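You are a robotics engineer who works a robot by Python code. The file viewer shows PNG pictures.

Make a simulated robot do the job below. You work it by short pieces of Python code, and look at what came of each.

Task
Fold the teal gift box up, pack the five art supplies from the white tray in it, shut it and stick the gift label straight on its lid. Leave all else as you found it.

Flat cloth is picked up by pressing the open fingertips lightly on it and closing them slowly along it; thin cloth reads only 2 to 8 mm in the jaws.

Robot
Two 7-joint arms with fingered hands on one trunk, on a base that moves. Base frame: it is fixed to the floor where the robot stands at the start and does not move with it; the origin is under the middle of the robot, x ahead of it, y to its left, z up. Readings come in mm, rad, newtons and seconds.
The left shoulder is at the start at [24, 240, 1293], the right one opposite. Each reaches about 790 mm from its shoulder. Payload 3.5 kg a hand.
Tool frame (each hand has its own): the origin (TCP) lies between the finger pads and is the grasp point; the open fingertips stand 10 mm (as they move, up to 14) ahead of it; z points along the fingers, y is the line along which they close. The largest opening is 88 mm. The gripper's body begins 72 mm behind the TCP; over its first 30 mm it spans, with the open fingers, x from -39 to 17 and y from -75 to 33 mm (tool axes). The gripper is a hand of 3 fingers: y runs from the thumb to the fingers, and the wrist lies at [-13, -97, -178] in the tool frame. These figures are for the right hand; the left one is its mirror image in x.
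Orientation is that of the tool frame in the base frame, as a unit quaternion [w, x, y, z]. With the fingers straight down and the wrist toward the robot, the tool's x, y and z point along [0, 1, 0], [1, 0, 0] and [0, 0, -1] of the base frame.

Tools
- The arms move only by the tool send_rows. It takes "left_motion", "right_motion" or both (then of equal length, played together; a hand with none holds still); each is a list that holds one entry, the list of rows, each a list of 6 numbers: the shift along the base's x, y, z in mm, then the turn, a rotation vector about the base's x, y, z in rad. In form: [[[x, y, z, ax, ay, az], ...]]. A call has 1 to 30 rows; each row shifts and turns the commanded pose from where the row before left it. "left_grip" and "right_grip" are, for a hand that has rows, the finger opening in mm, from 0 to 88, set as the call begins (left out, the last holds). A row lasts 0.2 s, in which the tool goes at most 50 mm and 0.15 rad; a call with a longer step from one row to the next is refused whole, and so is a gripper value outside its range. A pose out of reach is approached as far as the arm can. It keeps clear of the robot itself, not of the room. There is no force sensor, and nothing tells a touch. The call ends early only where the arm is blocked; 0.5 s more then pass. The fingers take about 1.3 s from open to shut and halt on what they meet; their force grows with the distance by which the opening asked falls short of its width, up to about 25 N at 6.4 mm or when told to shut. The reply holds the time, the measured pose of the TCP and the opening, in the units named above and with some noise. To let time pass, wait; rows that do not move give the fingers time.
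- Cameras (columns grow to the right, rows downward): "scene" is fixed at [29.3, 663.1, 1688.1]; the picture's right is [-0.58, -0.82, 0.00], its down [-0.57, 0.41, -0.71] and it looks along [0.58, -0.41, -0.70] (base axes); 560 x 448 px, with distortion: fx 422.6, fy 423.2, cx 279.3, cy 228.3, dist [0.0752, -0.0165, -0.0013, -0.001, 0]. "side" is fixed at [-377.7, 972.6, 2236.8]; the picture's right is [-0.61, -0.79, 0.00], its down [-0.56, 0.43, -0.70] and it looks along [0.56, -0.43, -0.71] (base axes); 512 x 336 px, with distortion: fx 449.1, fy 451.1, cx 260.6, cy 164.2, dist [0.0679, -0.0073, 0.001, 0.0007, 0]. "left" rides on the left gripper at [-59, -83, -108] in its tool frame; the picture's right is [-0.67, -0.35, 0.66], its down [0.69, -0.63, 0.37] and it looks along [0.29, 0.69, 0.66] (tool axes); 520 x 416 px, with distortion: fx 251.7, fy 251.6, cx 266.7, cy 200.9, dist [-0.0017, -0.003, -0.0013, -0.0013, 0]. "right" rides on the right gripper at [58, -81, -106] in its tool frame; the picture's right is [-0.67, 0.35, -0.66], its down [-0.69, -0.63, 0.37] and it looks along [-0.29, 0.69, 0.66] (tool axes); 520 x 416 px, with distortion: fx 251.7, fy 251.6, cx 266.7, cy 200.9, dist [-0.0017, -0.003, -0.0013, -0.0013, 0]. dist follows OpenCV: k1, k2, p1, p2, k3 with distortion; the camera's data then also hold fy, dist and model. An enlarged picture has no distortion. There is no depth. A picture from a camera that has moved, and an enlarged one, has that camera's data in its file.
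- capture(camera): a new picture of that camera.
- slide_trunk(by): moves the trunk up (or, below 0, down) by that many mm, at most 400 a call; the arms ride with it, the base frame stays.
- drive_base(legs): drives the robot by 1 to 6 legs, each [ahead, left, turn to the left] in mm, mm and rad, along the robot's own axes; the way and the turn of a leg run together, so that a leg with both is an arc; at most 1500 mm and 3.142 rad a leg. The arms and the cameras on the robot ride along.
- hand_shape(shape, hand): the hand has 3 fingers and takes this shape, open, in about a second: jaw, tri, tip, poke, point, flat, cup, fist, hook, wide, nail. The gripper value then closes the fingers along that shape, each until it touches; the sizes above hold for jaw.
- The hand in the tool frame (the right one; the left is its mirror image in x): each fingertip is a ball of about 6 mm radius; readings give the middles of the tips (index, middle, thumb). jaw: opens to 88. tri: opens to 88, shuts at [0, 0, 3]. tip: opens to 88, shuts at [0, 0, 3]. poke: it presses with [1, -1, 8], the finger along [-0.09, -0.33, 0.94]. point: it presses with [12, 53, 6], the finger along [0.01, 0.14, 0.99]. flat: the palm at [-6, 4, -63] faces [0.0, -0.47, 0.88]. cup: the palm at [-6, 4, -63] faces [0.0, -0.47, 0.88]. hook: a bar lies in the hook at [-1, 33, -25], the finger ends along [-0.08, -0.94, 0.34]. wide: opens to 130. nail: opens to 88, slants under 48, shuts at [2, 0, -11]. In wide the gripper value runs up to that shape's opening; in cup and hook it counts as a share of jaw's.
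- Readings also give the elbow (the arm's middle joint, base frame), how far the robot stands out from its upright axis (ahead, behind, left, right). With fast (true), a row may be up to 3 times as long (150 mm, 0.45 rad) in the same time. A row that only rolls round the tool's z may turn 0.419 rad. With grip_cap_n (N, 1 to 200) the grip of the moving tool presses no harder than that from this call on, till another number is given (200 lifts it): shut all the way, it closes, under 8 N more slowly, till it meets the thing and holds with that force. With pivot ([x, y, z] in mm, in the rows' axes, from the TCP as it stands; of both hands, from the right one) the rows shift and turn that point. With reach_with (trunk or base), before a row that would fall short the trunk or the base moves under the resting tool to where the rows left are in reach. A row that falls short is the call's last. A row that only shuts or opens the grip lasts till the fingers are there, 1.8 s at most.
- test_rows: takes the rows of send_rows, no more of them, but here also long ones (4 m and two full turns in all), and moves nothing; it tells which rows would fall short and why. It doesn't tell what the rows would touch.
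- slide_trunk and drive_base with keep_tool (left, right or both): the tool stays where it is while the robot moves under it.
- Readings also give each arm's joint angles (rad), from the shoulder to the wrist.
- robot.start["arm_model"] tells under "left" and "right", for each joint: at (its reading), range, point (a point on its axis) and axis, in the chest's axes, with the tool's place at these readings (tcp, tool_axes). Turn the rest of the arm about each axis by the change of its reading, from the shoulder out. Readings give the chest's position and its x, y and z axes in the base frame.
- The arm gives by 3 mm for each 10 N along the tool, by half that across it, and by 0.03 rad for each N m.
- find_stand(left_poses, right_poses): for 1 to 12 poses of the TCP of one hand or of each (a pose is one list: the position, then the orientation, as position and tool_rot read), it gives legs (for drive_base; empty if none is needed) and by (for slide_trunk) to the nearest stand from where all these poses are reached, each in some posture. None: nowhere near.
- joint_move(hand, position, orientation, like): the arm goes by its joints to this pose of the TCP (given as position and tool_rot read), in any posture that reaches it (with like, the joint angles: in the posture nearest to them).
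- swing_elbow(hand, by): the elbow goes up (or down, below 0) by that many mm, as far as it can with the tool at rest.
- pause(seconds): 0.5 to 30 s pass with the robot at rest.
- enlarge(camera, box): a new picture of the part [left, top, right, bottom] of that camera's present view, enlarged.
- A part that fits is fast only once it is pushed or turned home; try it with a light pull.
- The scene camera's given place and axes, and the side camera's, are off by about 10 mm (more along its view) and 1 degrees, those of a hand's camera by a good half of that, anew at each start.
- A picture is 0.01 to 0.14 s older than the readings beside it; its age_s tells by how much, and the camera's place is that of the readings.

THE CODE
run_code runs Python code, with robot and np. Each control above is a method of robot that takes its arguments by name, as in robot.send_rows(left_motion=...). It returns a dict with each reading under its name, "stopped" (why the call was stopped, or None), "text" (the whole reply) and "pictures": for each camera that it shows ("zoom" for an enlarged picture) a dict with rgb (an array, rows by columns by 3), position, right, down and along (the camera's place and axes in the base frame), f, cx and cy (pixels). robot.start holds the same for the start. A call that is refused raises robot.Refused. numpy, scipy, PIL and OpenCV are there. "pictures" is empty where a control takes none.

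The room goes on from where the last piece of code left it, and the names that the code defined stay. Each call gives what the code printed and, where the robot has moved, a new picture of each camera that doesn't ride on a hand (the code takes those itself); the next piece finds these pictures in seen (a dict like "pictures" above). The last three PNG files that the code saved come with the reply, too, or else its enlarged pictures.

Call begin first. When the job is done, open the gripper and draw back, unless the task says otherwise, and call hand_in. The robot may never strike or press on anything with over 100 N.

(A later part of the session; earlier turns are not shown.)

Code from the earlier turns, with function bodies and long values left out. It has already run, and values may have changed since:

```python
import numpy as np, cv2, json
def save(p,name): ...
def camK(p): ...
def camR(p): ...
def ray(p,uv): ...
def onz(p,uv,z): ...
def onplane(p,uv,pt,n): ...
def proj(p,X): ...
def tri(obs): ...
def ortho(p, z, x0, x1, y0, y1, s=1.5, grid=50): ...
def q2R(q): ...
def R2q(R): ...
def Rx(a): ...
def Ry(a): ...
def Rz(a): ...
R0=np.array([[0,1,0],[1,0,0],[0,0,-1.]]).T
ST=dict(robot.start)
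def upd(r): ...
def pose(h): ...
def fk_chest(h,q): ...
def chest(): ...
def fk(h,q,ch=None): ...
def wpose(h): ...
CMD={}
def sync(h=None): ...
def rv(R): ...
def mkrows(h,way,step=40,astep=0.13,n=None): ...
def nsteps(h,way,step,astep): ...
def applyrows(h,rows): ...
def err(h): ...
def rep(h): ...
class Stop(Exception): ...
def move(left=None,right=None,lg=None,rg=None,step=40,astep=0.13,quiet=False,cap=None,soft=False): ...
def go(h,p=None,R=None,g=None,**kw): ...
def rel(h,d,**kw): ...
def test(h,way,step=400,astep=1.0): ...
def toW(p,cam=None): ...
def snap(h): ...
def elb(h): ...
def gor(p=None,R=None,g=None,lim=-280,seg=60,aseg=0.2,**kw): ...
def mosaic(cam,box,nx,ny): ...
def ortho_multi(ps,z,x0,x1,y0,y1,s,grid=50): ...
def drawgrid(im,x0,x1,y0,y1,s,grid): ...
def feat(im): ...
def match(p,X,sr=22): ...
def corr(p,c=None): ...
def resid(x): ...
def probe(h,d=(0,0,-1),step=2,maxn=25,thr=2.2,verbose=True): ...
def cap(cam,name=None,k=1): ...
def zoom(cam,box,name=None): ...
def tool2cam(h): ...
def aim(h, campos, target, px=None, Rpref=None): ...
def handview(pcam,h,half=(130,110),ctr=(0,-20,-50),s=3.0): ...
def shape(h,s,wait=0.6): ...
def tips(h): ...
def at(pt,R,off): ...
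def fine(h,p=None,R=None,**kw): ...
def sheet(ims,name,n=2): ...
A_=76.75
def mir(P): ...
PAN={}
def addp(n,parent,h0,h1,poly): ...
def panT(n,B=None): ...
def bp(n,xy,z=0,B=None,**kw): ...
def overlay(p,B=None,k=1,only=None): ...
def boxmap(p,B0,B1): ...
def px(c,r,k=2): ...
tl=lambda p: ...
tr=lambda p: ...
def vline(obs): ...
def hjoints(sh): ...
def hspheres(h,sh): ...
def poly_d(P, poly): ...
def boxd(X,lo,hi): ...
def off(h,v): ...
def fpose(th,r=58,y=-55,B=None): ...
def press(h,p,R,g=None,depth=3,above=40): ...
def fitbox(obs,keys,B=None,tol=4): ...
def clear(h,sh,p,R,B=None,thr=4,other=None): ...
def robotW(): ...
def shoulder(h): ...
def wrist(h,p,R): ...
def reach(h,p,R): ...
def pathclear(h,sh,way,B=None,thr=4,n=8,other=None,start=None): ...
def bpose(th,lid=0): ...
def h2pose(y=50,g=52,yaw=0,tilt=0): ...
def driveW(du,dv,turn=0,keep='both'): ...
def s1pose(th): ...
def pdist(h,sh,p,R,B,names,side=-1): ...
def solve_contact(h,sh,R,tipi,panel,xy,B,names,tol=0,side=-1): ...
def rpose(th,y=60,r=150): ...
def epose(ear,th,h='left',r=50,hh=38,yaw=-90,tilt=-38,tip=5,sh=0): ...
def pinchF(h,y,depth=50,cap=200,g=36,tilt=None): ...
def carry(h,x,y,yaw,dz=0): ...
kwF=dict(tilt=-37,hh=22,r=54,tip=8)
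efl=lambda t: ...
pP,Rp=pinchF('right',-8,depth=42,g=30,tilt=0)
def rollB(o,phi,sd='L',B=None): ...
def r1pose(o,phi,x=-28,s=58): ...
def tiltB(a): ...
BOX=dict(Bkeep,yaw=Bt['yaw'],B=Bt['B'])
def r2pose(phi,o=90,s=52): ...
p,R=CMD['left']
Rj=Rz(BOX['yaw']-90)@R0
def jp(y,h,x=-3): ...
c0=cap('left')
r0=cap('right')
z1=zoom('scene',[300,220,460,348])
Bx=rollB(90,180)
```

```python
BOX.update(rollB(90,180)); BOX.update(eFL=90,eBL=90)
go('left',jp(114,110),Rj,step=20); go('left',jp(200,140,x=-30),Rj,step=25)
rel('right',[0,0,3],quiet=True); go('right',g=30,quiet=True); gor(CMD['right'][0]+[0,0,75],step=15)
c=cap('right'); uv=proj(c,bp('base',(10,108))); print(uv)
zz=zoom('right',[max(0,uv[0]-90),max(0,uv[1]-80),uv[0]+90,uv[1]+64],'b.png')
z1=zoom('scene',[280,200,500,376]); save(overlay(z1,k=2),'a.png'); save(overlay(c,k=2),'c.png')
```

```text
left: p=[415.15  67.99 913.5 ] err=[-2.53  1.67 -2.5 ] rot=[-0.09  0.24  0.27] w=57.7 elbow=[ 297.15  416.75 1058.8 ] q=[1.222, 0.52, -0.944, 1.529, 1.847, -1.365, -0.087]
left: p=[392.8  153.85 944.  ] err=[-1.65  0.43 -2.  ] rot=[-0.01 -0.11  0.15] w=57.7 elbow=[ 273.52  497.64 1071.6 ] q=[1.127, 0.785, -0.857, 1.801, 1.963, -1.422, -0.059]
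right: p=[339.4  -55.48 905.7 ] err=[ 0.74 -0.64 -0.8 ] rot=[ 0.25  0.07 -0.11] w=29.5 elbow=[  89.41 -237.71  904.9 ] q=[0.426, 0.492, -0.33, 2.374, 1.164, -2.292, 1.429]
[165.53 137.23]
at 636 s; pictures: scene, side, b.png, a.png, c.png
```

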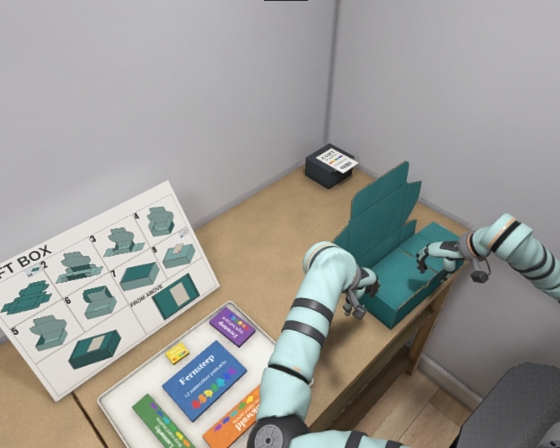

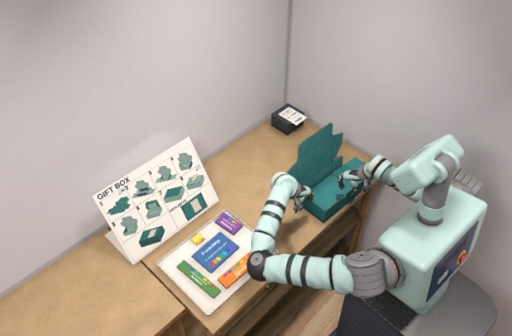

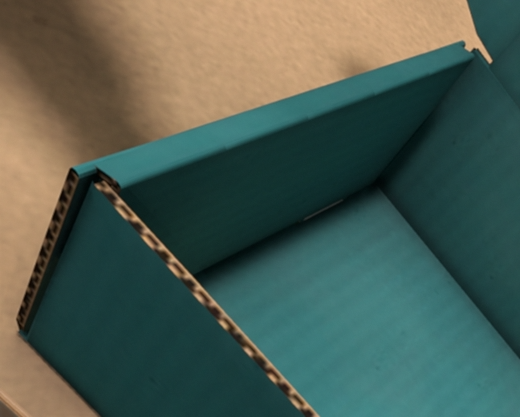

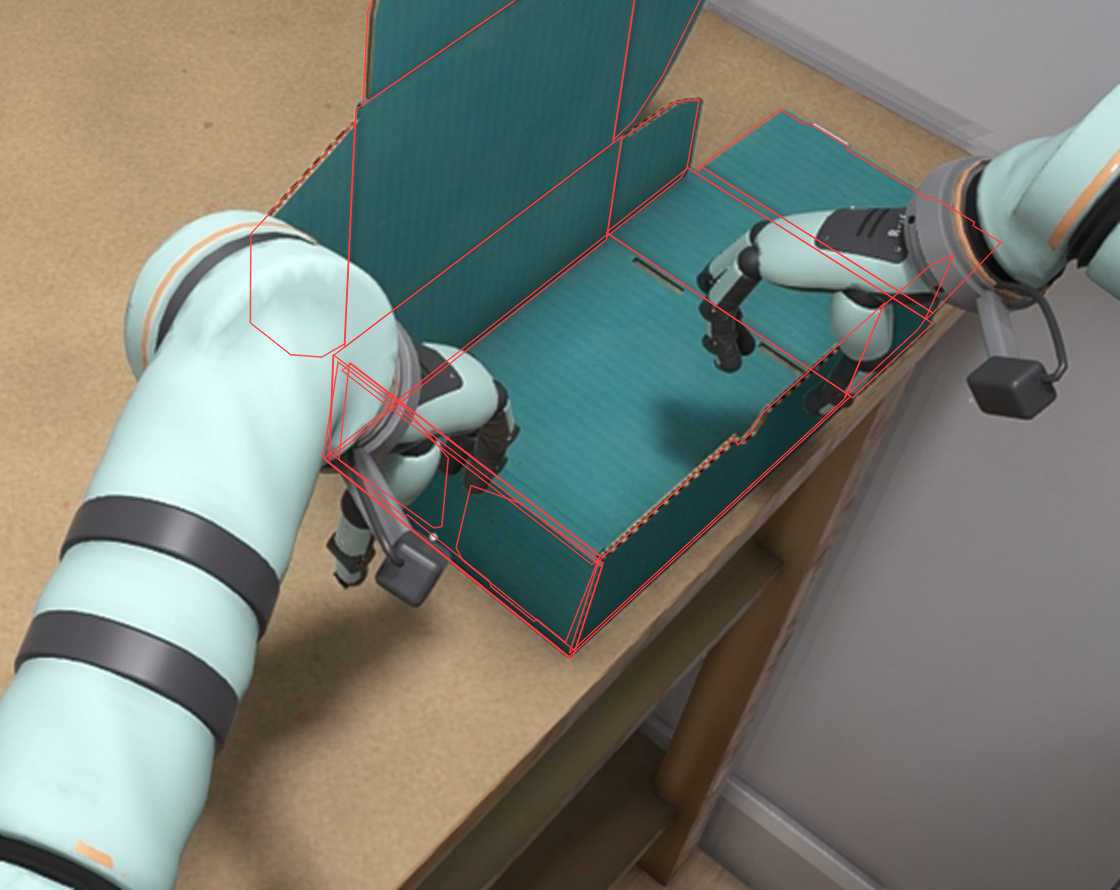

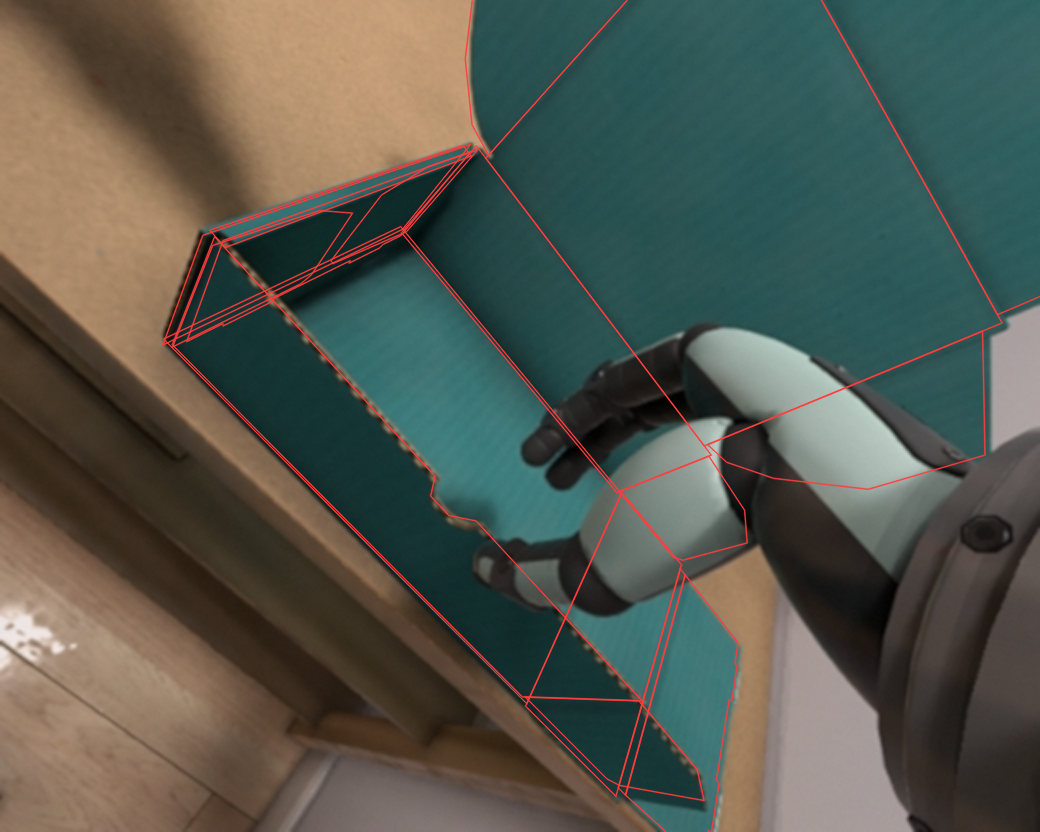

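```python
BOX['B']=85
gor([300,-170,960],Rz(15)@Ry(-15)@R0); print(ST['stands out'])
Bf=dict(BOX,x=510,y=90,yaw=-50)
for t in (0.25,0.5,0.75,1):
    Bi=dict(BOX,**{k:BOX[k]+(Bf[k]-BOX[k])*t for k in('x','y','yaw')}); print(t,clear('right',30,*wpose('right'),Bi,thr=25),bp('iR',(-71,-273),B=Bi),bp('iR',(71,-273),B=Bi),bp('base',(-78,118),B=Bi))
pP=bp('F',(-A_-40,25),-1.5); Rp=Rz(BOX['yaw'])@R0
print(test('left',[(pP+[0,0,70],Rp),(pP,Rp),(boxmap(pP,BOX,Bf),Rz(-50)@R0)]))
print(pathclear('left',57,[(pP+[-10,60,110],Rz(-40)@R0),(pP+[0,0,70],Rp)],other=(30,*wpose('right'))))
```

```text
elbow out [  18.31 -285.18  911.8 ]
-> [  28.98 -210.83  876.1 ]
STOPPED: stopped in row 2 (right hand): the arm was blocked; the commanded pose is now the measured one
t: 639.6
left_position: [365.5, 212.7, 944.2]
left_tool_rot: [0.0, 0.998, 0.058, 0.0]
left_gripper_width: 57.7
left_shape: jaw
left_fingertips: [[-5.1, 36.3, 3.0], [9.2, 35.9, 3.0], [-0.2, -36.0, 2.5]]
left_joint angles: [1.131, 0.787, -0.857, 1.803, 1.965, -1.422, -0.056]
left_elbow: [192.0, 533.7, 1074.9]
right_position: [335.2, -80.2, 940.1]
right_tool_rot: [0.045, 0.569, 0.818, 0.07]
right_gripper_width: 29.5
right_shape: jaw
right_fingertips: [[3.3, 20.8, 2.4], [-9.2, 21.2, 3.5], [-0.5, -22.0, 3.5]]
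right_joint angles: [0.185, 0.744, 0.005, 2.517, 1.227, -1.845, 1.026]
right_elbow: [61.6,
right: p=[ 318.53 -131.65  940.1 ] err=[ 18.53  38.35 -19.9 ] rot=[-0.91  5.39 -3.6 ] w=29.5 elbow=[  13.1  -311.08  934.6 ] q=[0.185, 0.744, 0.005, 2.517, 1.227, -1.845, 1.026]
Traceback (most recent call last):
  File "code102", line 3, in <module>
    gor([300,-170,960],Rz(15)@Ry(-15)@R0); print(ST['stands out'])
    ~~~^^^^^^^^^^^^^^^^^^^^^^^^^^^^^^^^^^
  File "code13", line 7, in gor
    go(h,p0+(p-p0)*i/k,Rot.from_rotvec(w*i/k).as_matrix()@Ra,g=g if i==1 else None,quiet=True,**kw)
    ~~^^^^^^^^^^^^^^^^^^^^^^^^^^^^^^^^^^^^^^^^^^^^^^^^^^^^^^^^^^^^^^^^^^^^^^^^^^^^^^^^^^^^^^^^^^^^^
  File "code10", line 58, in go
    return move(**{h:[(p,R)],h[0]+'g':g},**kw)
  File "code10", line 52, in move
    raise Stop(r['stopped'])
Stop: stopped in row 2 (right hand): the arm was blocked; the commanded pose is now the measured one
at 640 s; pictures: scene, side
```

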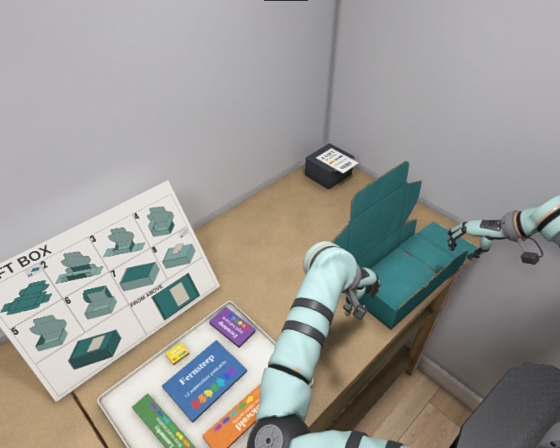

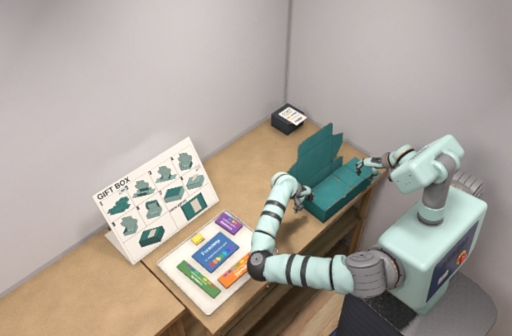

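```python
print(BOX)
print(robotW(), elb('right'), elb('left'))
```

```text
{'x': 415.7, 'y': -47.7, 'yaw': -2.5, 'F': 90, 'B': 85, 'lid': 0.2, 'eBL': 90, 'eFL': 90, 'oL': 90, 'sL': 90, 'iL': 90}
(np.float64(-64.5), np.float64(131.1), np.float64(-3.4)) [  13.1  -311.08  934.6 ] [ 273.13  497.09 1074.9 ]
at 640 s; pictures: none, as the robot has not moved
```

```python
print(PAN)
print(ST.keys())
p=cap('scene','s.png',2)
```

```text
{'base': {'parent': None, 'h0': array([ 0. ,  0. , -1.5]), 'h1': array([ 0. ,  1. , -1.5]), 'poly': array([[ -76.75, -115.5 ,    0.  ],
       [ -76.75,  115.5 ,    0.  ],
       [  76.75,  115.5 ,    0.  ],
       [  76.75, -115.5 ,    0.  ]])}, 'F': {'parent': 'base', 'h0': array([-76.75,   0.  ,  -1.5 ]), 'h1': array([-76.75,   1.  ,  -1.5 ]), 'poly': array([[ -76.75, -112.5 ,    0.  ],
       [-151.7 , -112.5 ,    0.  ],
       [-151.7 ,  -11.  ,    0.  ],
       [-141.  ,   -5.  ,    0.  ],
       [-141.  ,    5.  ,    0.  ],
       [-151.7 ,   11.  ,    0.  ],
       [-151.7 ,  112.5 ,    0.  ],
       [ -76.75,  112.5 ,    0.  ]])}, 'B': {'parent': 'base', 'h0': array([76.75,  1.  , -1.5 ]), 'h1': array([76.75,  0.  , -1.5 ]), 'poly': array([[  76.75, -112.5 ,    0.  ],
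       [ 151.7 , -112.5 ,    0.  ],
       [ 151.7 ,  112.5 ,    0.  ],
       [  76.75,  112.5 ,    0.  ]])}, 'lid': {'parent': 'B', 'h0': array([151.7,   1. ,  -1.5]), 'h1': array([151.7,   0. ,  -1.5]), 'poly': array([[ 151.7, -104.7,    0. ],
       [ 301.2, -104.7,    0. ],
       [ 301.2,  104.7,    0. ],
       [ 151.7,  104.7,    0. ]])}, 'T': {'parent': 'lid', 'h0': array([301.2,   1. ,  -1.5]), 'h1': array([301.2,   0. ,  -1.5]), 'poly': array([[ 301.2, -100. ,    0. ],
       [ 352. , -100. ,    0. ],
       [ 365. ,  -94. ,    0. ],
       [ 370.3,  -80. ,    0. ],
       [ 370.3,   80. ,    0. ],
       [ 365. ,   94. ,    0. ],
       [ 352. ,  100. ,    0. ],
       [ 301.2,  100. ,    0. ]])}, 'eFL': {'parent': 'F', 'h0': array([  0. , 112.5,  -1.5]), 'h1': array([  1. , 112.5,  -1.5]), 'poly': array([[ -79. ,  112.5,    0. ],
       [ -79. ,  180. ,    0. ],
       [ -84. ,  184.7,    0. ],
       [-134. ,  184.7,    0. ],
       [-147. ,  159. ,    0. ],
       [-150. ,  112.5,    0. ]])}, 'eBL': {'parent': 'B', 'h0': array([  0. , 112.5,  -1.5]), 'h1': array([  1. , 112.5,  -1.5]), 'poly': array([[ 79. , 112.5,   0. ],
       [ 79. , 180. ,   0. ],
       [ 84. , 184.7,   0. ],
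       [134. , 184.7,   0. ],
       [147. , 159. ,   0. ],
       [150. , 112.5,   0. ]])}, 'oL': {'parent': 'base', 'h0': array([  0. , 115.5,  -1.5]), 'h1': array([  1. , 115.5,  -1.5]), 'poly': array([[-78. , 115.5,   0. ],
       [-78. , 190.5,   0. ],
       [ 78. , 190.5,   0. ],
       [ 78. , 115.5,   0. ]])}, 'sL': {'parent': 'oL', 'h0': array([  0. , 190.5,  -1.5]), 'h1': array([  1. , 190.5,  -1.5]), 'poly': array([[-74. , 190.5,   0. ],
       [-74. , 197. ,   0. ],
       [ 74. , 197. ,   0. ],
       [ 74. , 190.5,   0. ]])}, 'iL': {'parent': 'sL', 'h0': array([  0. , 197. ,  -1.5]), 'h1': array([  1. , 197. ,  -1.5]), 'poly': array([[-74., 197.,   0.],
       [-71., 270.,   0.],
       [-54., 270.,   0.],
       [-53., 273.,   0.],
       [-27., 273.,   0.],
       [-26., 270.,   0.],
       [ 26., 270.,   0.],
       [ 27., 273.,   0.],
       [ 53., 273.,   0.],
       [ 54., 270.,   0.],
       [ 71., 270.,   0.],
       [ 74., 197.,   0.]])}, 'dL': {'parent': 'lid', 'h0': array([  0. , 104.7,  -1.5]), 'h1': array([  1. , 104.7,  -1.5]), 'poly': array([[154. , 104.7,   0. ],
       [157. , 121. ,   0. ],
       [175. , 143. ,   0. ],
       [216. , 170.3,   0. ],
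       [271. , 170.3,   0. ],
       [294. , 104.7,   0. ]])}, 'eFR': {'parent': 'F', 'h0': array([   0. , -112.5,   -1.5]), 'h1': array([  -1. , -112.5,   -1.5]), 'poly': array([[ -79. , -112.5,    0. ],
       [ -79. , -180. ,    0. ],
       [ -84. , -184.7,    0. ],
       [-134. , -184.7,    0. ],
       [-147. , -159. ,    0. ],
       [-150. , -112.5,    0. ]])}, 'eBR': {'parent': 'B', 'h0': array([   0. , -112.5,   -1.5]), 'h1': array([  -1. , -112.5,   -1.5]), 'poly': array([[  79. , -112.5,    0. ],
       [  79. , -180. ,    0. ],
       [  84. , -184.7,    0. ],
       [ 134. , -184.7,    0. ],
       [ 147. , -159. ,    0. ],
       [ 150. , -112.5,    0. ]])}, 'oR': {'parent': 'base', 'h0': array([   0. , -115.5,   -1.5]), 'h1': array([  -1. , -115.5,   -1.5]), 'poly': array([[ -78. , -115.5,    0. ],
       [ -78. , -190.5,    0. ],
       [  78. , -190.5,    0. ],
       [  78. , -115.5,    0. ]])}, 'sR': {'parent': 'oR', 'h0': array([   0. , -190.5,   -1.5]), 'h1': array([  -1. , -190.5,   -1.5]), 'poly': array([[ -74. , -190.5,    0. ],
       [ -74. , -197. ,    0. ],
       [  74. , -197. ,    0. ],
       [  74. , -190.5,    0. ]])}, 'iR': {'parent': 'sR', 'h0': array([   0. , -197. ,   -1.5]), 'h1': array([  -1. , -197. ,   -1.5]), 'poly': array([[ -74., -197.,    0.],
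       [ -71., -270.,    0.],
       [ -54., -270.,    0.],
       [ -53., -273.,    0.],
       [ -27., -273.,    0.],
       [ -26., -270.,    0.],
       [  26., -270.,    0.],
       [  27., -273.,    0.],
       [  53., -273.,    0.],
       [  54., -270.,    0.],
       [  71., -270.,    0.],
       [  74., -197.,    0.]])}, 'dR': {'parent': 'lid', 'h0': array([   0. , -104.7,   -1.5]), 'h1': array([  -1. , -104.7,   -1.5]), 'poly': array([[ 154. , -104.7,    0. ],
       [ 157. , -121. ,    0. ],
       [ 175. , -143. ,    0. ],
       [ 216. , -170.3,    0. ],
       [ 271. , -170.3,    0. ],
       [ 294. , -104.7,    0. ]])}}
dict_keys(['stopped', 'text', 't', 'left_position', 'left_tool_rot', 'left_gripper_width', 'left_shape', 'left_fingertips', 'left_joint angles', 'left_elbow', 'right_position', 'right_tool_rot', 'right_gripper_width', 'right_shape', 'right_fingertips', 'right_joint angles', 'right_elbow', 'trunk travel left (down, up)', 'robot x, y, heading', 'stands out', 'chest position', 'chest axes', 'pictures', 'arm_model', 'right hand out of reach, approached as far as the arm can', "right joints allow a turn about the tool's z of", "left joints allow a turn about the tool's z of", 'cut short', 'stopped in row 2 (right hand)'])
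at 640 s; pictures: s.png
```

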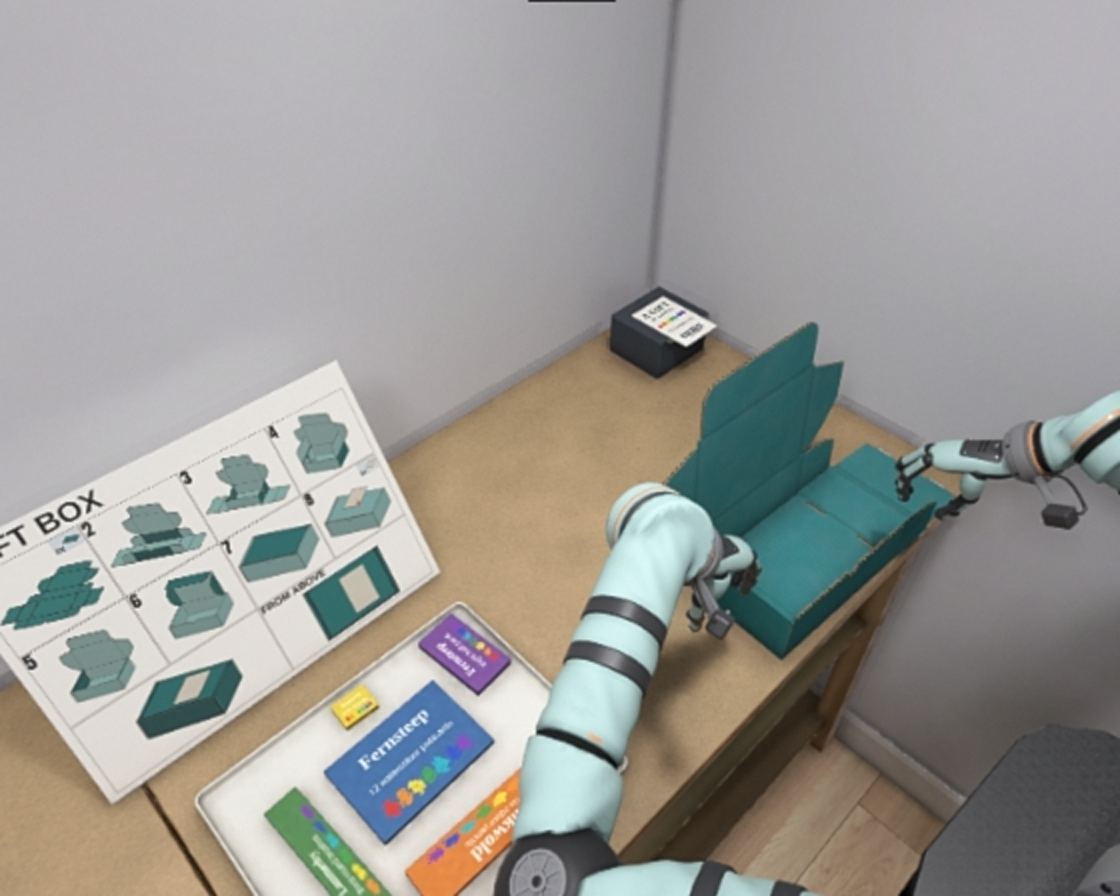

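```python
r=upd(robot.swing_elbow(hand='right',by=-70)); print(r['text'][:300]); sync(); rep('right')
driveW(-40,0); rep('right'); rep('left')
```

```text
t: 640.5
left_position: [365.5, 212.5, 944.1]
left_tool_rot: [0.0, 0.998, 0.058, 0.0]
left_gripper_width: 57.7
left_shape: jaw
left_fingertips: [[-5.1, 36.3, 3.0], [9.2, 35.9, 3.0], [-0.2, -36.0, 2.5]]
left_joint angles: [1.129, 0.785, -0.857, 1.801, 1.963, -1.422, -0.058]
left_elbow: [192.0, 533.7,
right: p=[ 318.61 -131.76  939.6 ] err=[0. 0. 0.] rot=[0. 0. 0.] w=29.5 elbow=[  19.72 -241.76  888.2 ] q=[0.199, 0.454, 0.113, 2.515, 1.264, -2.082, 0.899]
robot (np.float64(-106.5), np.float64(138.3), np.float64(-3.3)) [562.0, 254.0, 439.0, 440.0]
right: p=[ 318.23 -131.6   939.9 ] err=[0. 0. 0.] rot=[0. 0. 0.] w=29.5 elbow=[  10.24 -244.11  895.8 ] q=[0.3, 0.471, 0.073, 2.382, 1.216, -2.026, 0.869]
left: p=[394.24 152.71 944.1 ] err=[0. 0. 0.] rot=[0. 0. 0.] w=57.7 elbow=[ 241.63  478.49 1072.5 ] q=[1.173, 0.731, -0.85, 1.614, 2.019, -1.457, -0.173]
at 643 s; pictures: scene, side
```

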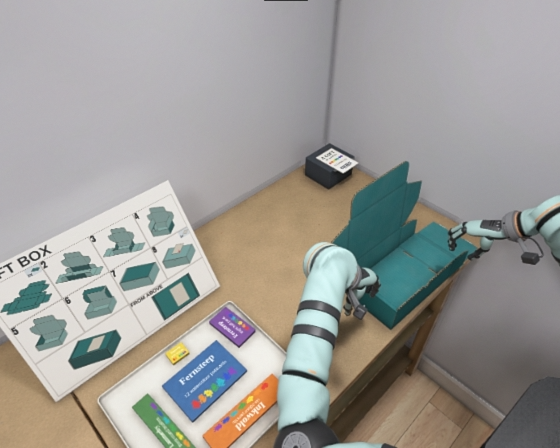

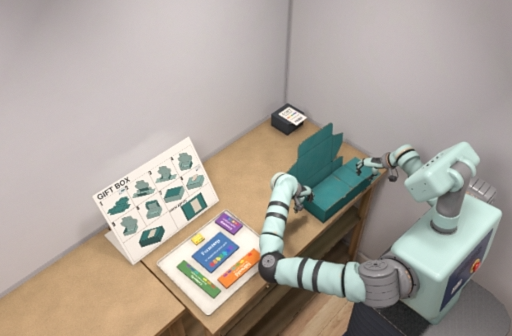

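```python
gor([305,-175,950],Rz(15)@Ry(-15)@R0)
Rp=Rz(BOX['yaw'])@R0; top=bp('F',(-A_-75,35),-1.5)+[0,0,45]
print(top, test('left',[(top,Rp)])[:400])
print(pathclear('left',36,[(top,Rp)]))
go('left',top,Rp,g=36)
pl=cap('left'); pr=cap('right'); ps=cap('scene')
sheet([overlay(pl,k=1.8),overlay(pr,k=1.8)],'a.png'); 
z=zoom('scene',[310,150,500,340]); save(overlay(z),'b.png')
```

```text
right: p=[ 305.48 -173.12  949.7 ] err=[ 0.48  1.88 -0.3 ] rot=[-0.01 -0.11 -0.13] w=29.5 elbow=[ -30.63 -260.52  897.6 ] q=[0.176, 0.515, 0.262, 2.396, 1.312, -1.833, 0.613]
[340.55  -9.39 921.5 ] every row is in reach
left fingertips at the last pose, as now bent (base frame): [[373.0, 43.0, 918.0], [371.0, 57.0, 918.0], [301.0, 40.0, 919.0]]
{}
left: p=[339.31  -9.4  923.1 ] err=[-1.24 -0.01  1.6 ] rot=[ 0.22 -0.27 -0.18] w=35.0 elbow=[ 257.29  294.17 1079.8 ] q=[1.424, 0.168, -1.204, 1.62, 1.354, -2.143, 2.337]
at 647 s; pictures: scene, side, a.png, b.png
```

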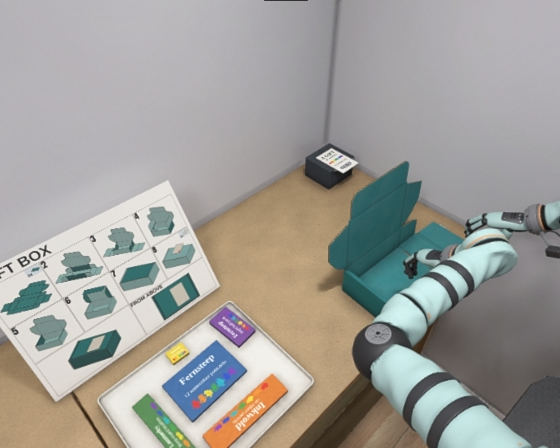

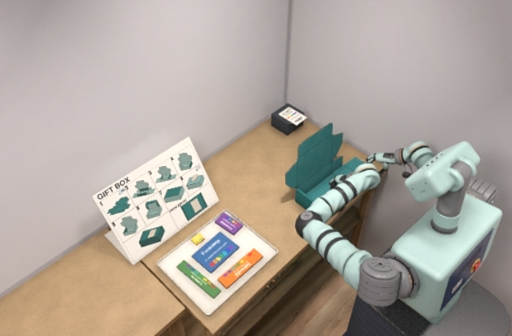

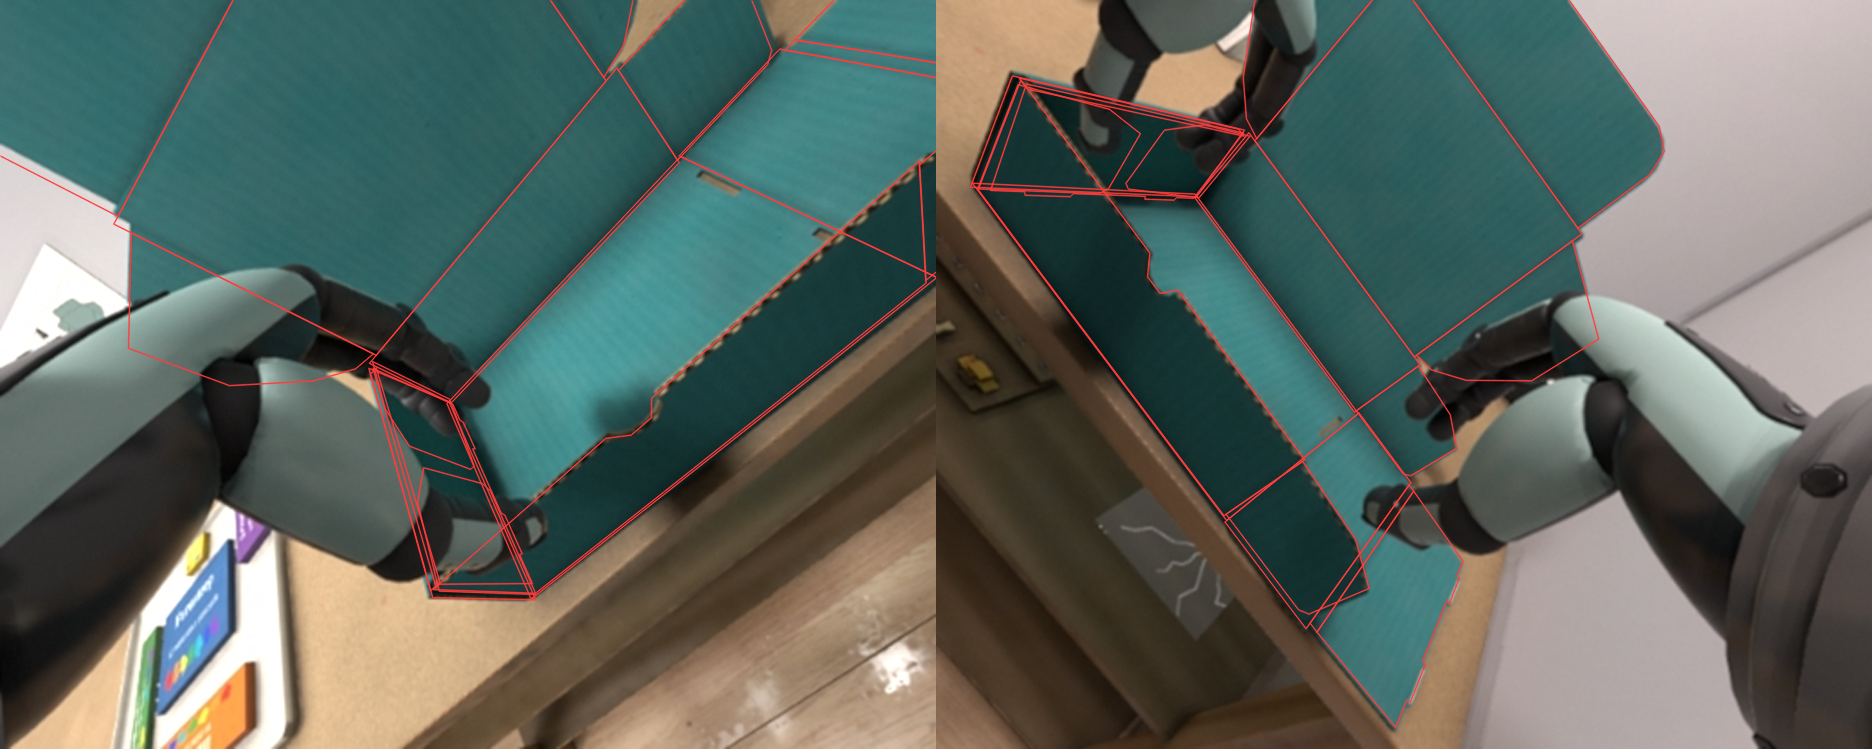

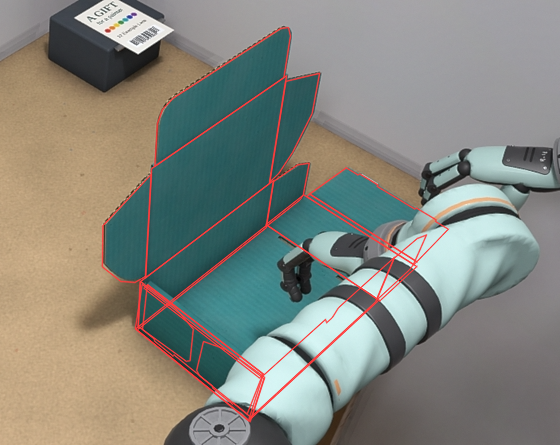

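```python
pP,Rp=pinchF('left',35,depth=45)
B1=dict(BOX,x=510,y=90,yaw=-50); p1=boxmap(pP,BOX,B1); print(p1,test('left',[(p1,Rz(-50)@R0)])[:200])
carry('left',470,20,-22,dz=1)
carry('left',510,90,-50)
pl=cap('left'); pr=cap('right')
sheet([overlay(pl,k=1.8),overlay(pr,k=1.8)],'a.png'); 
z=zoom('scene',[250,130,470,350]); save(overlay(z,k=2),'b.png')
```

```text
left: p=[340.45 -10.49 899.  ] err=[-0.1 -1.1  0.5] rot=[ 0.22 -0.27 -0.34] w=35.0 elbow=[ 253.61  293.95 1070.9 ] q=[1.386, 0.155, -1.237, 1.597, 1.285, -2.089, 2.313]
pinch [[-5.1, 3.2, 3.5], [9.7, 3.7, 3.4], [-0.3, -5.8, 1.4]] (array([-2.26, -0.05, -0.3 ]), array([0.02, 0.16, 0.31]))
[487.48 171.29 831.5 ] every row is in reach
left fingertips at the last pose, as now bent (base frame): [[453.0, 240.0, 827.0], [463.0, 250.0, 828.0], [449.0, 249.0, 829.0]]
left: p=[411.48  80.01 833.2 ] err=[-0.47 -1.19  0.7 ] rot=[0.03 0.41 0.66] w=0.2 elbow=[ 257.77  403.34 1059.8 ] q=[1.267, 0.496, -1.321, 1.618, 1.005, -1.379, 1.609]
left: p=[487.65 171.63 833.  ] err=[0.17 0.34 0.5 ] rot=[-0.42  0.24  0.54] w=0.2 elbow=[ 253.08  469.59 1087.9 ] q=[1.285, 0.726, -1.326, 1.368, 1.485, -0.785, 0.363]
at 659 s; pictures: scene, side, a.png, b.png
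```

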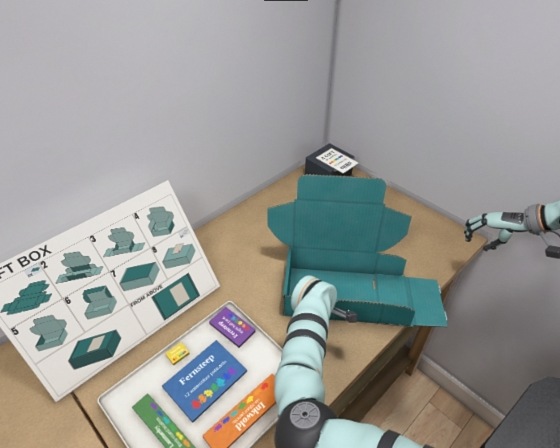

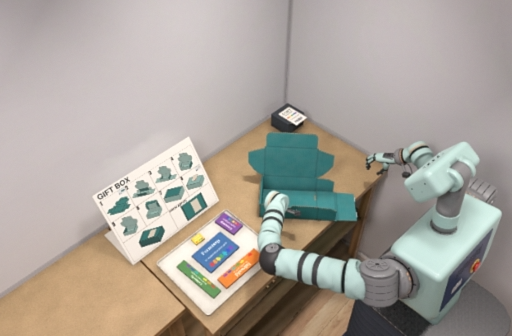

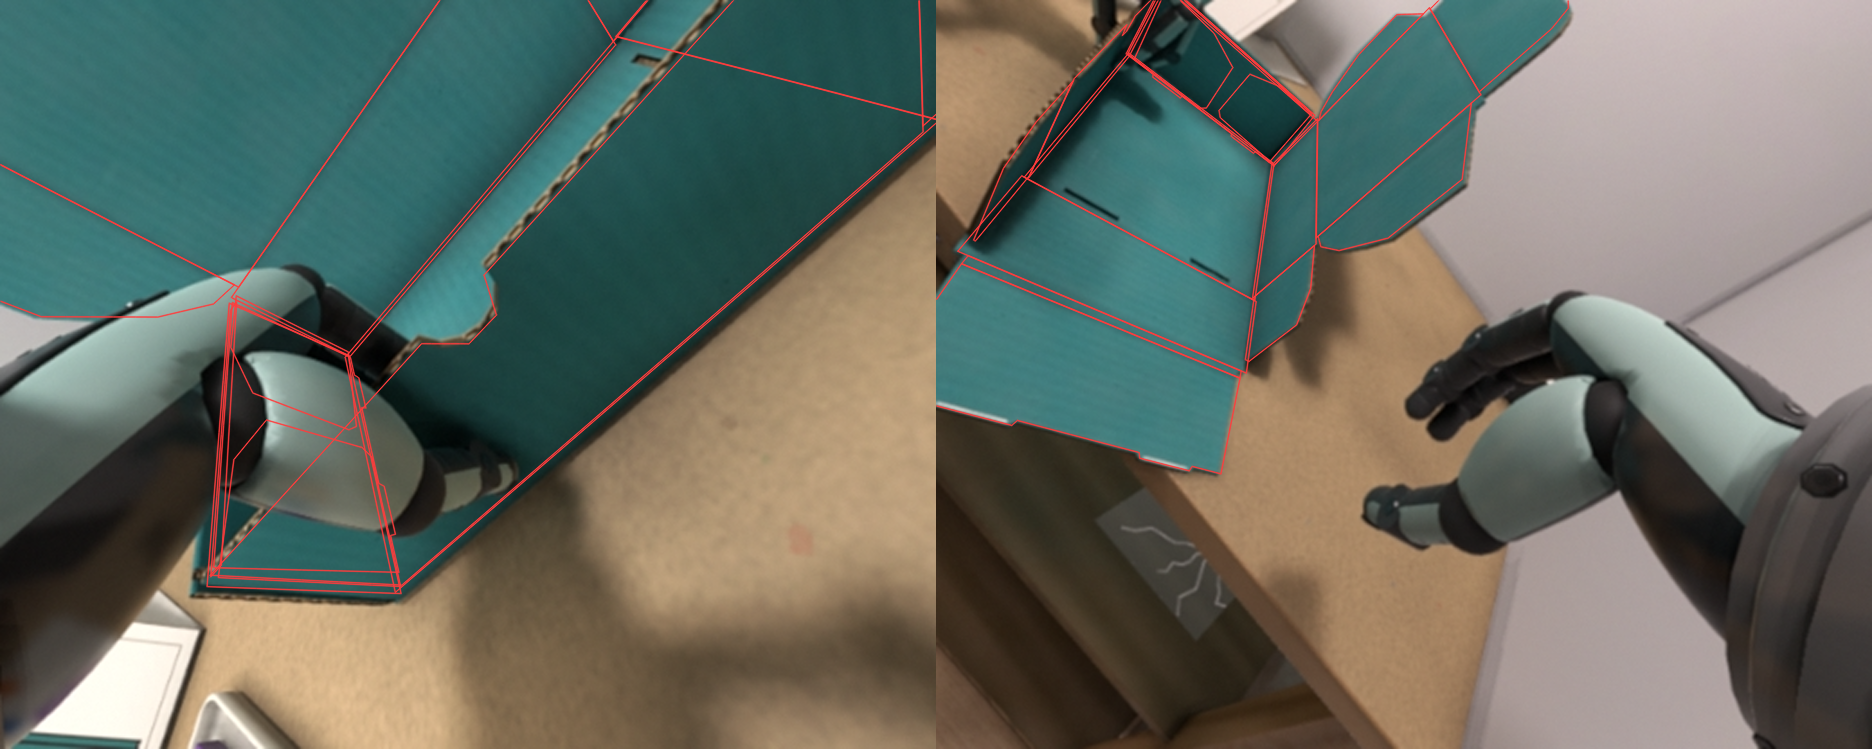

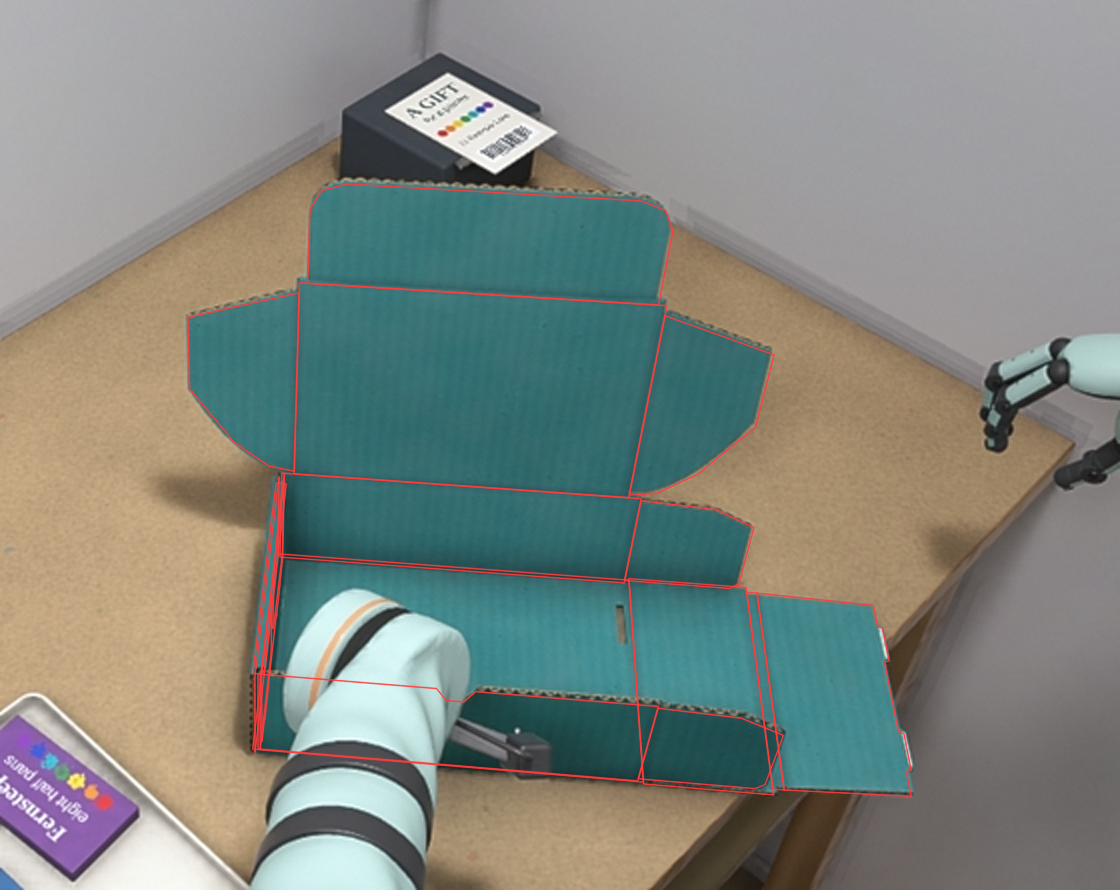

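```python
go('left',g=36,quiet=True); rel('left',[0,0,68],quiet=True)
pP,Rp=pinchF('left',-72,depth=18)
rel('left',[0,0,-3],step=2)
print(kwF)
kwFr=dict(kwF,h='right',yaw=90); kwBr=dict(tilt=-45,hh=42,r=52,h='right',yaw=90)
for ear,kw in(('eFR',kwFr),('eBR',kwBr)):
    for th in(0,20,45,70,90,110,130):
        p,R,B=epose(ear,th,**kw)
        print(ear,th,p.round(0),reach('right',p,R),wrist('right',p,R).round(0),clear('right',0,p,R,B,thr=3,other=('left',0,*CMD['left'])) if True else '')
```

```text
left: p=[401.92 101.47 900.  ] err=[-3.59 -1.04  1.5 ] rot=[0.1  0.5  0.03] w=36.4 elbow=[ 267.81  452.68 1130.6 ] q=[1.431, 0.733, -1.375, 1.751, 1.309, -1.009, 0.946]
pinch [[-5.3, 0.9, 3.1], [8.7, 2.1, 3.2], [0.1, -7.9, 2.5]] (array([ 1.77, -0.47, -1.9 ]), array([ 0.06, -0.22,  0.03]))
left: p=[405.66 102.71 855.  ] err=[ 0.15  0.19 -0.5 ] rot=[-0.08 -0.14  0.29] w=0.1 elbow=[ 260.99  449.91 1100.7 ] q=[1.346, 0.686, -1.391, 1.679, 1.196, -0.942, 0.911]
{'tilt': -37, 'hh': 22, 'r': 54, 'tip': 8}
Traceback (most recent call last):
  File "code45", line 4, in clear
    out=_clear(h,sh,p,R,B,thr,other)
  File "code37", line 52, in clear
    C2,r2,_=hspheres('left' if h=='right' else 'right',other[0]);X2=C2@other[2].T+other[1]
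            ~~~~~~~~^^^^^^^^^^^^^^^^^^^^^^^^^^^^^^^^^^^^^^^^^^^^
  File "code37", line 18, in hspheres
    J=hjoints(sh); S=[]
  File "code37", line 16, in hjoints
    return np.array(HS[sh],float)
                    ~~^^^^
KeyError: 'left'
at 667 s; pictures: scene, side
```

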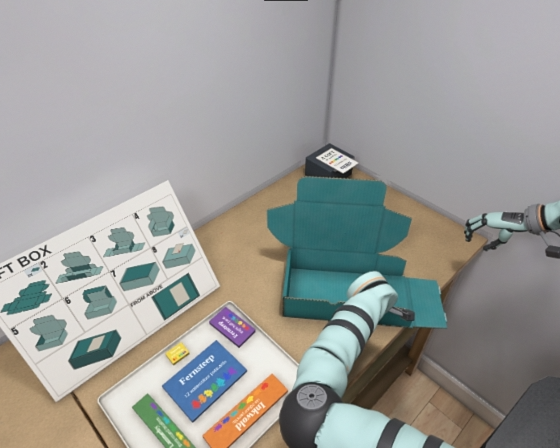

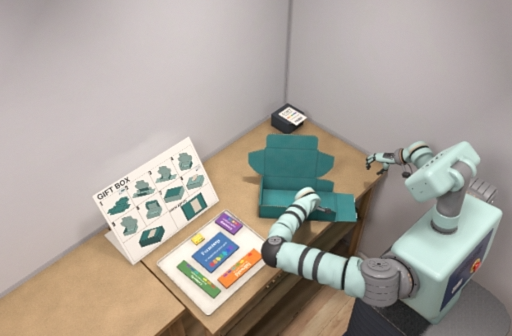

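```python
for ear,kw in(('eFR',kwFr),('eBR',kwBr)):
    for th in(0,20,45,70,90,110,130):
        p,R,B=epose(ear,th,**kw)
        print(ear,th,p.round(0),reach('right',p,R),wrist('right',p,R).round(0),clear('right',0,p,R,B,thr=3,other=(0,*CMD['left'])))
pl=cap('left'); pr=cap('right')
sheet([overlay(pl,k=1.8),overlay(pr,k=1.8)],'a.png'); 
z=zoom('scene',[270,210,460,350]); save(overlay(z,k=2),'b.png')
```

```text
eFR 0 [319.  53. 823.] 356 [186. -75. 907.] {'md2-eFR': 1.0, 'md1-eFR': -0.0, 'mdTip-eFR': 1.5}
eFR 20 [330.  39. 823.] 363 [197. -89. 907.] {'md2-eFR': 0.4, 'md1-eFR': 0.0, 'mdTip-eFR': 0.9}
eFR 45 [350.  28. 823.] 377 [ 217. -100.  907.] {'md2-eFR': -0.0, 'md1-eFR': 0.3, 'mdTip-eFR': 0.5}
eFR 70 [373.  26. 823.] 394 [ 240. -102.  907.] {'md2-eFR': -0.0, 'md1-eFR': 0.7, 'mdTip-eFR': 0.5}
eFR 90 [391.  32. 823.] 409 [258. -97. 907.] {'md2-eFR': 0.0, 'md1-eFR': 0.9, 'mdTip-eFR': 0.5}
eFR 110 [406.  43. 823.] 421 [273. -85. 907.] {'ix2-eFR': 0.9, 'md2-eFR': 0.6, 'ixTip-eFR': -0.0, 'md1-eFR': 1.3, 'mdTip-eFR': 1.1}
eFR 130 [416.  56. 823.] 430 [283. -73. 907.] {'ix2-eFR': 0.2, 'ixTip-eFR': -0.0}
eBR 0 [442. -91. 842.] 462 [ 301. -226.  900.] {'ix2-eBR': 0.0, 'ixTip-eBR': 1.3}
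eBR 20 [429. -76. 844.] 448 [ 288. -211.  901.] {'ix2-eBR': -0.0, 'ixTip-eBR': 0.5}
eBR 45 [422. -53. 846.] 437 [ 282. -188.  903.] {'ix2-eBR': 0.6, 'ixTip-eBR': -0.0}
eBR 70 [426. -30. 847.] 435 [ 286. -165.  905.] {'ix2-eBR': 2.1, 'md2-eBR': 2.1, 'ixTip-eBR': -0.0, 'mdTip-eBR': 2.6}
eBR 90 [434. -16. 848.] 440 [ 294. -151.  905.] {'md2-eBR': -0.0, 'ixTip-eBR': 1.9, 'mdTip-eBR': 0.5}
eBR 110 [445.  -6. 848.] 448 [ 304. -140.  905.] {'md2-eBR': 0.0, 'mdTip-eBR': 0.5}
eBR 130 [458.   2. 848.] 459 [ 318. -133.  905.] {'md2-eBR': -0.0, 'mdTip-eBR': 0.5}
at 667 s; pictures: a.png, b.png
```

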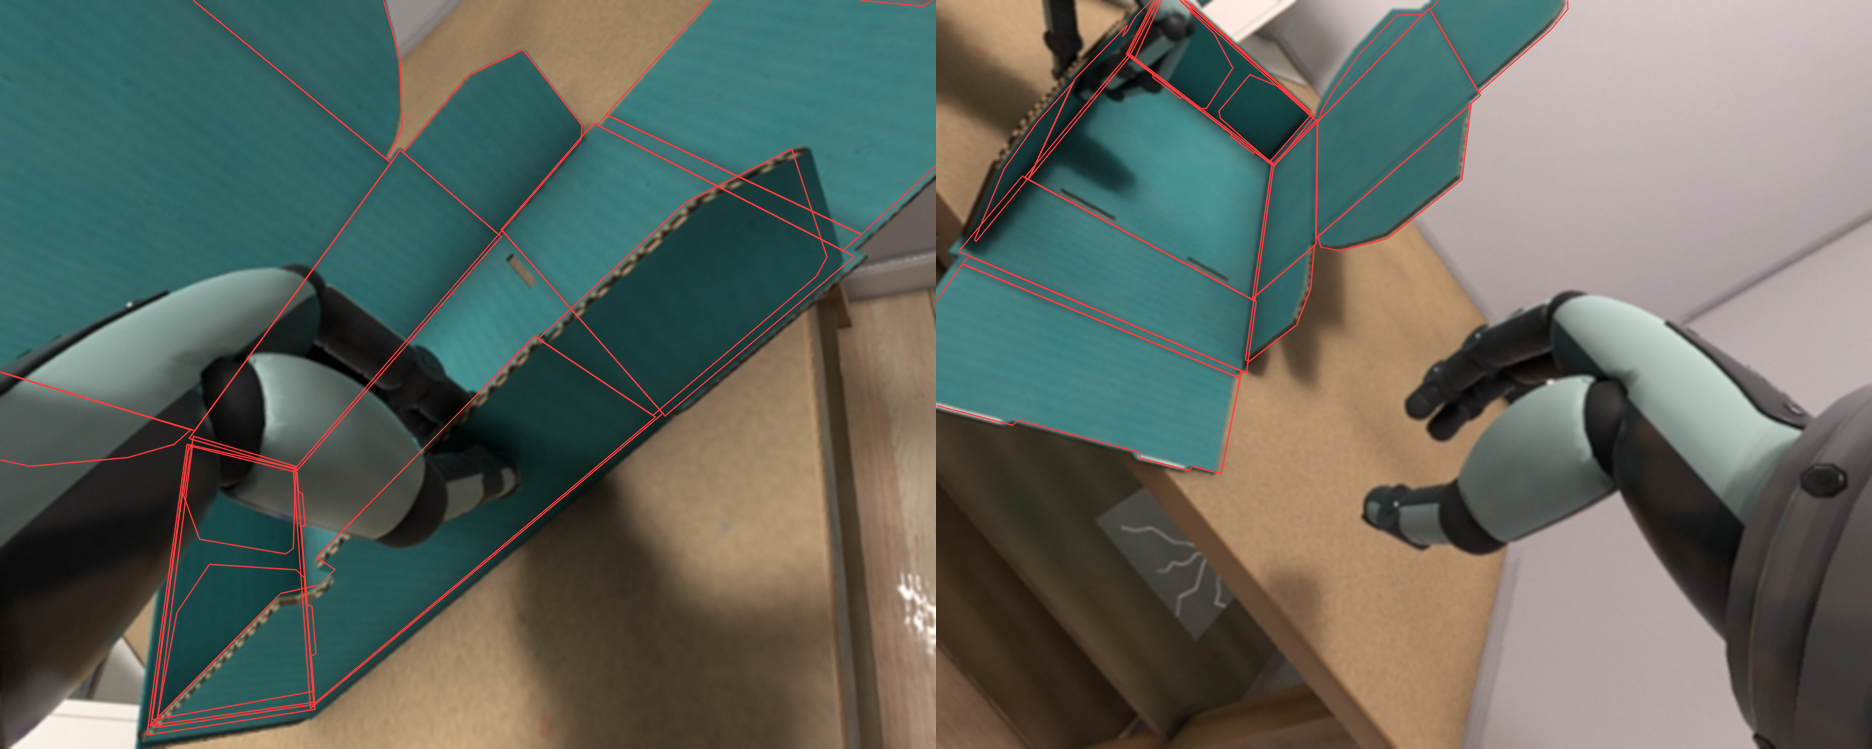

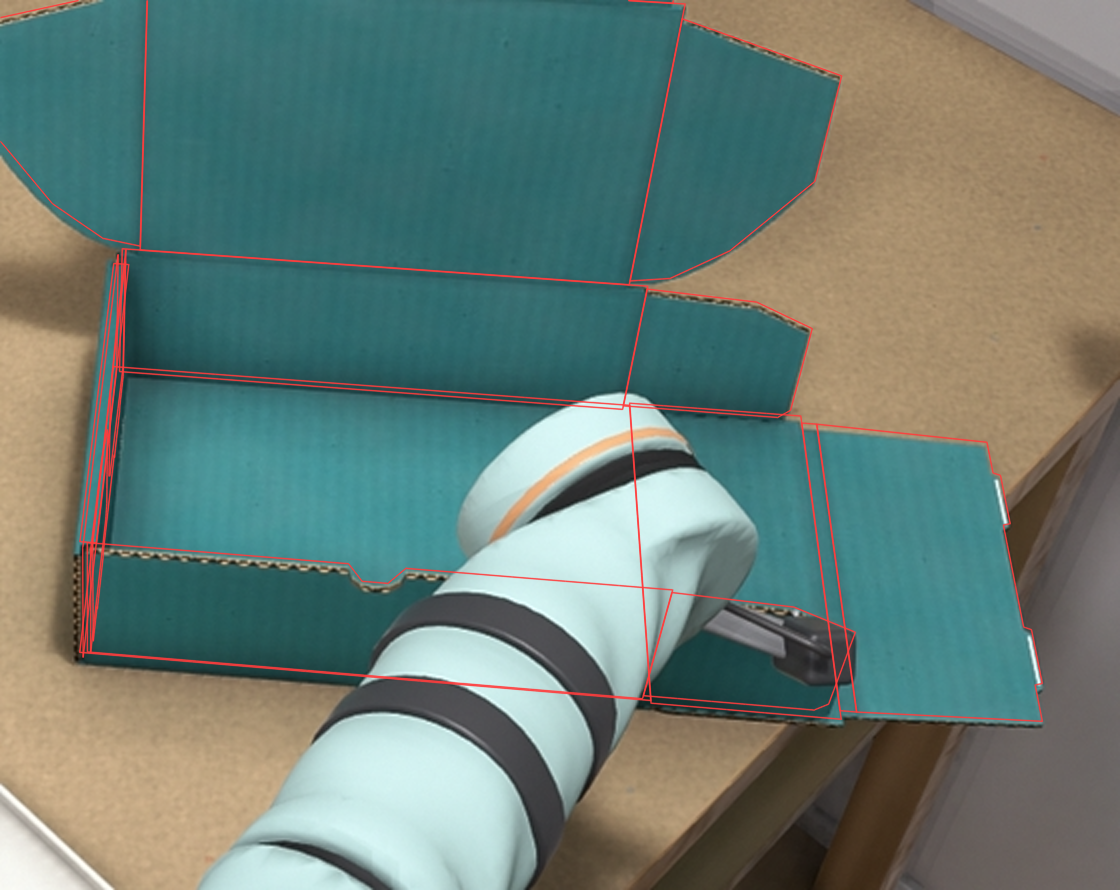

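```python
p0,Re,_=epose('eFR',0,**kwFr)
ex=Rz(BOX['yaw'])@np.array([1,0,0.]); ey=Rz(BOX['yaw'])@np.array([0,1,0.])
pre=p0-ex*14
way=[(bp('base',(-20,-290))+[0,0,110],Re),(pre-ey*55+[0,0,35],Re),(pre,Re)]
print([w[0].round(0) for w in way],[reach('right',*w) for w in way])
print(pathclear('right',0,way,other=(0,*CMD['left']),thr=10))
print(test('right',way)[:300])
```

```text
[array([275., -81., 913.]), array([268.,  29., 858.]), array([310.,  64., 823.])] [280, 293, 351]
{}
every row is in reach
right fingertips at the last pose, as now bent (base frame): [[306.0, 129.0, 835.0], [315.0, 121.0, 835.0], [286.0, 101.0, 809.0]]
at 667 s; pictures: scene, side
```

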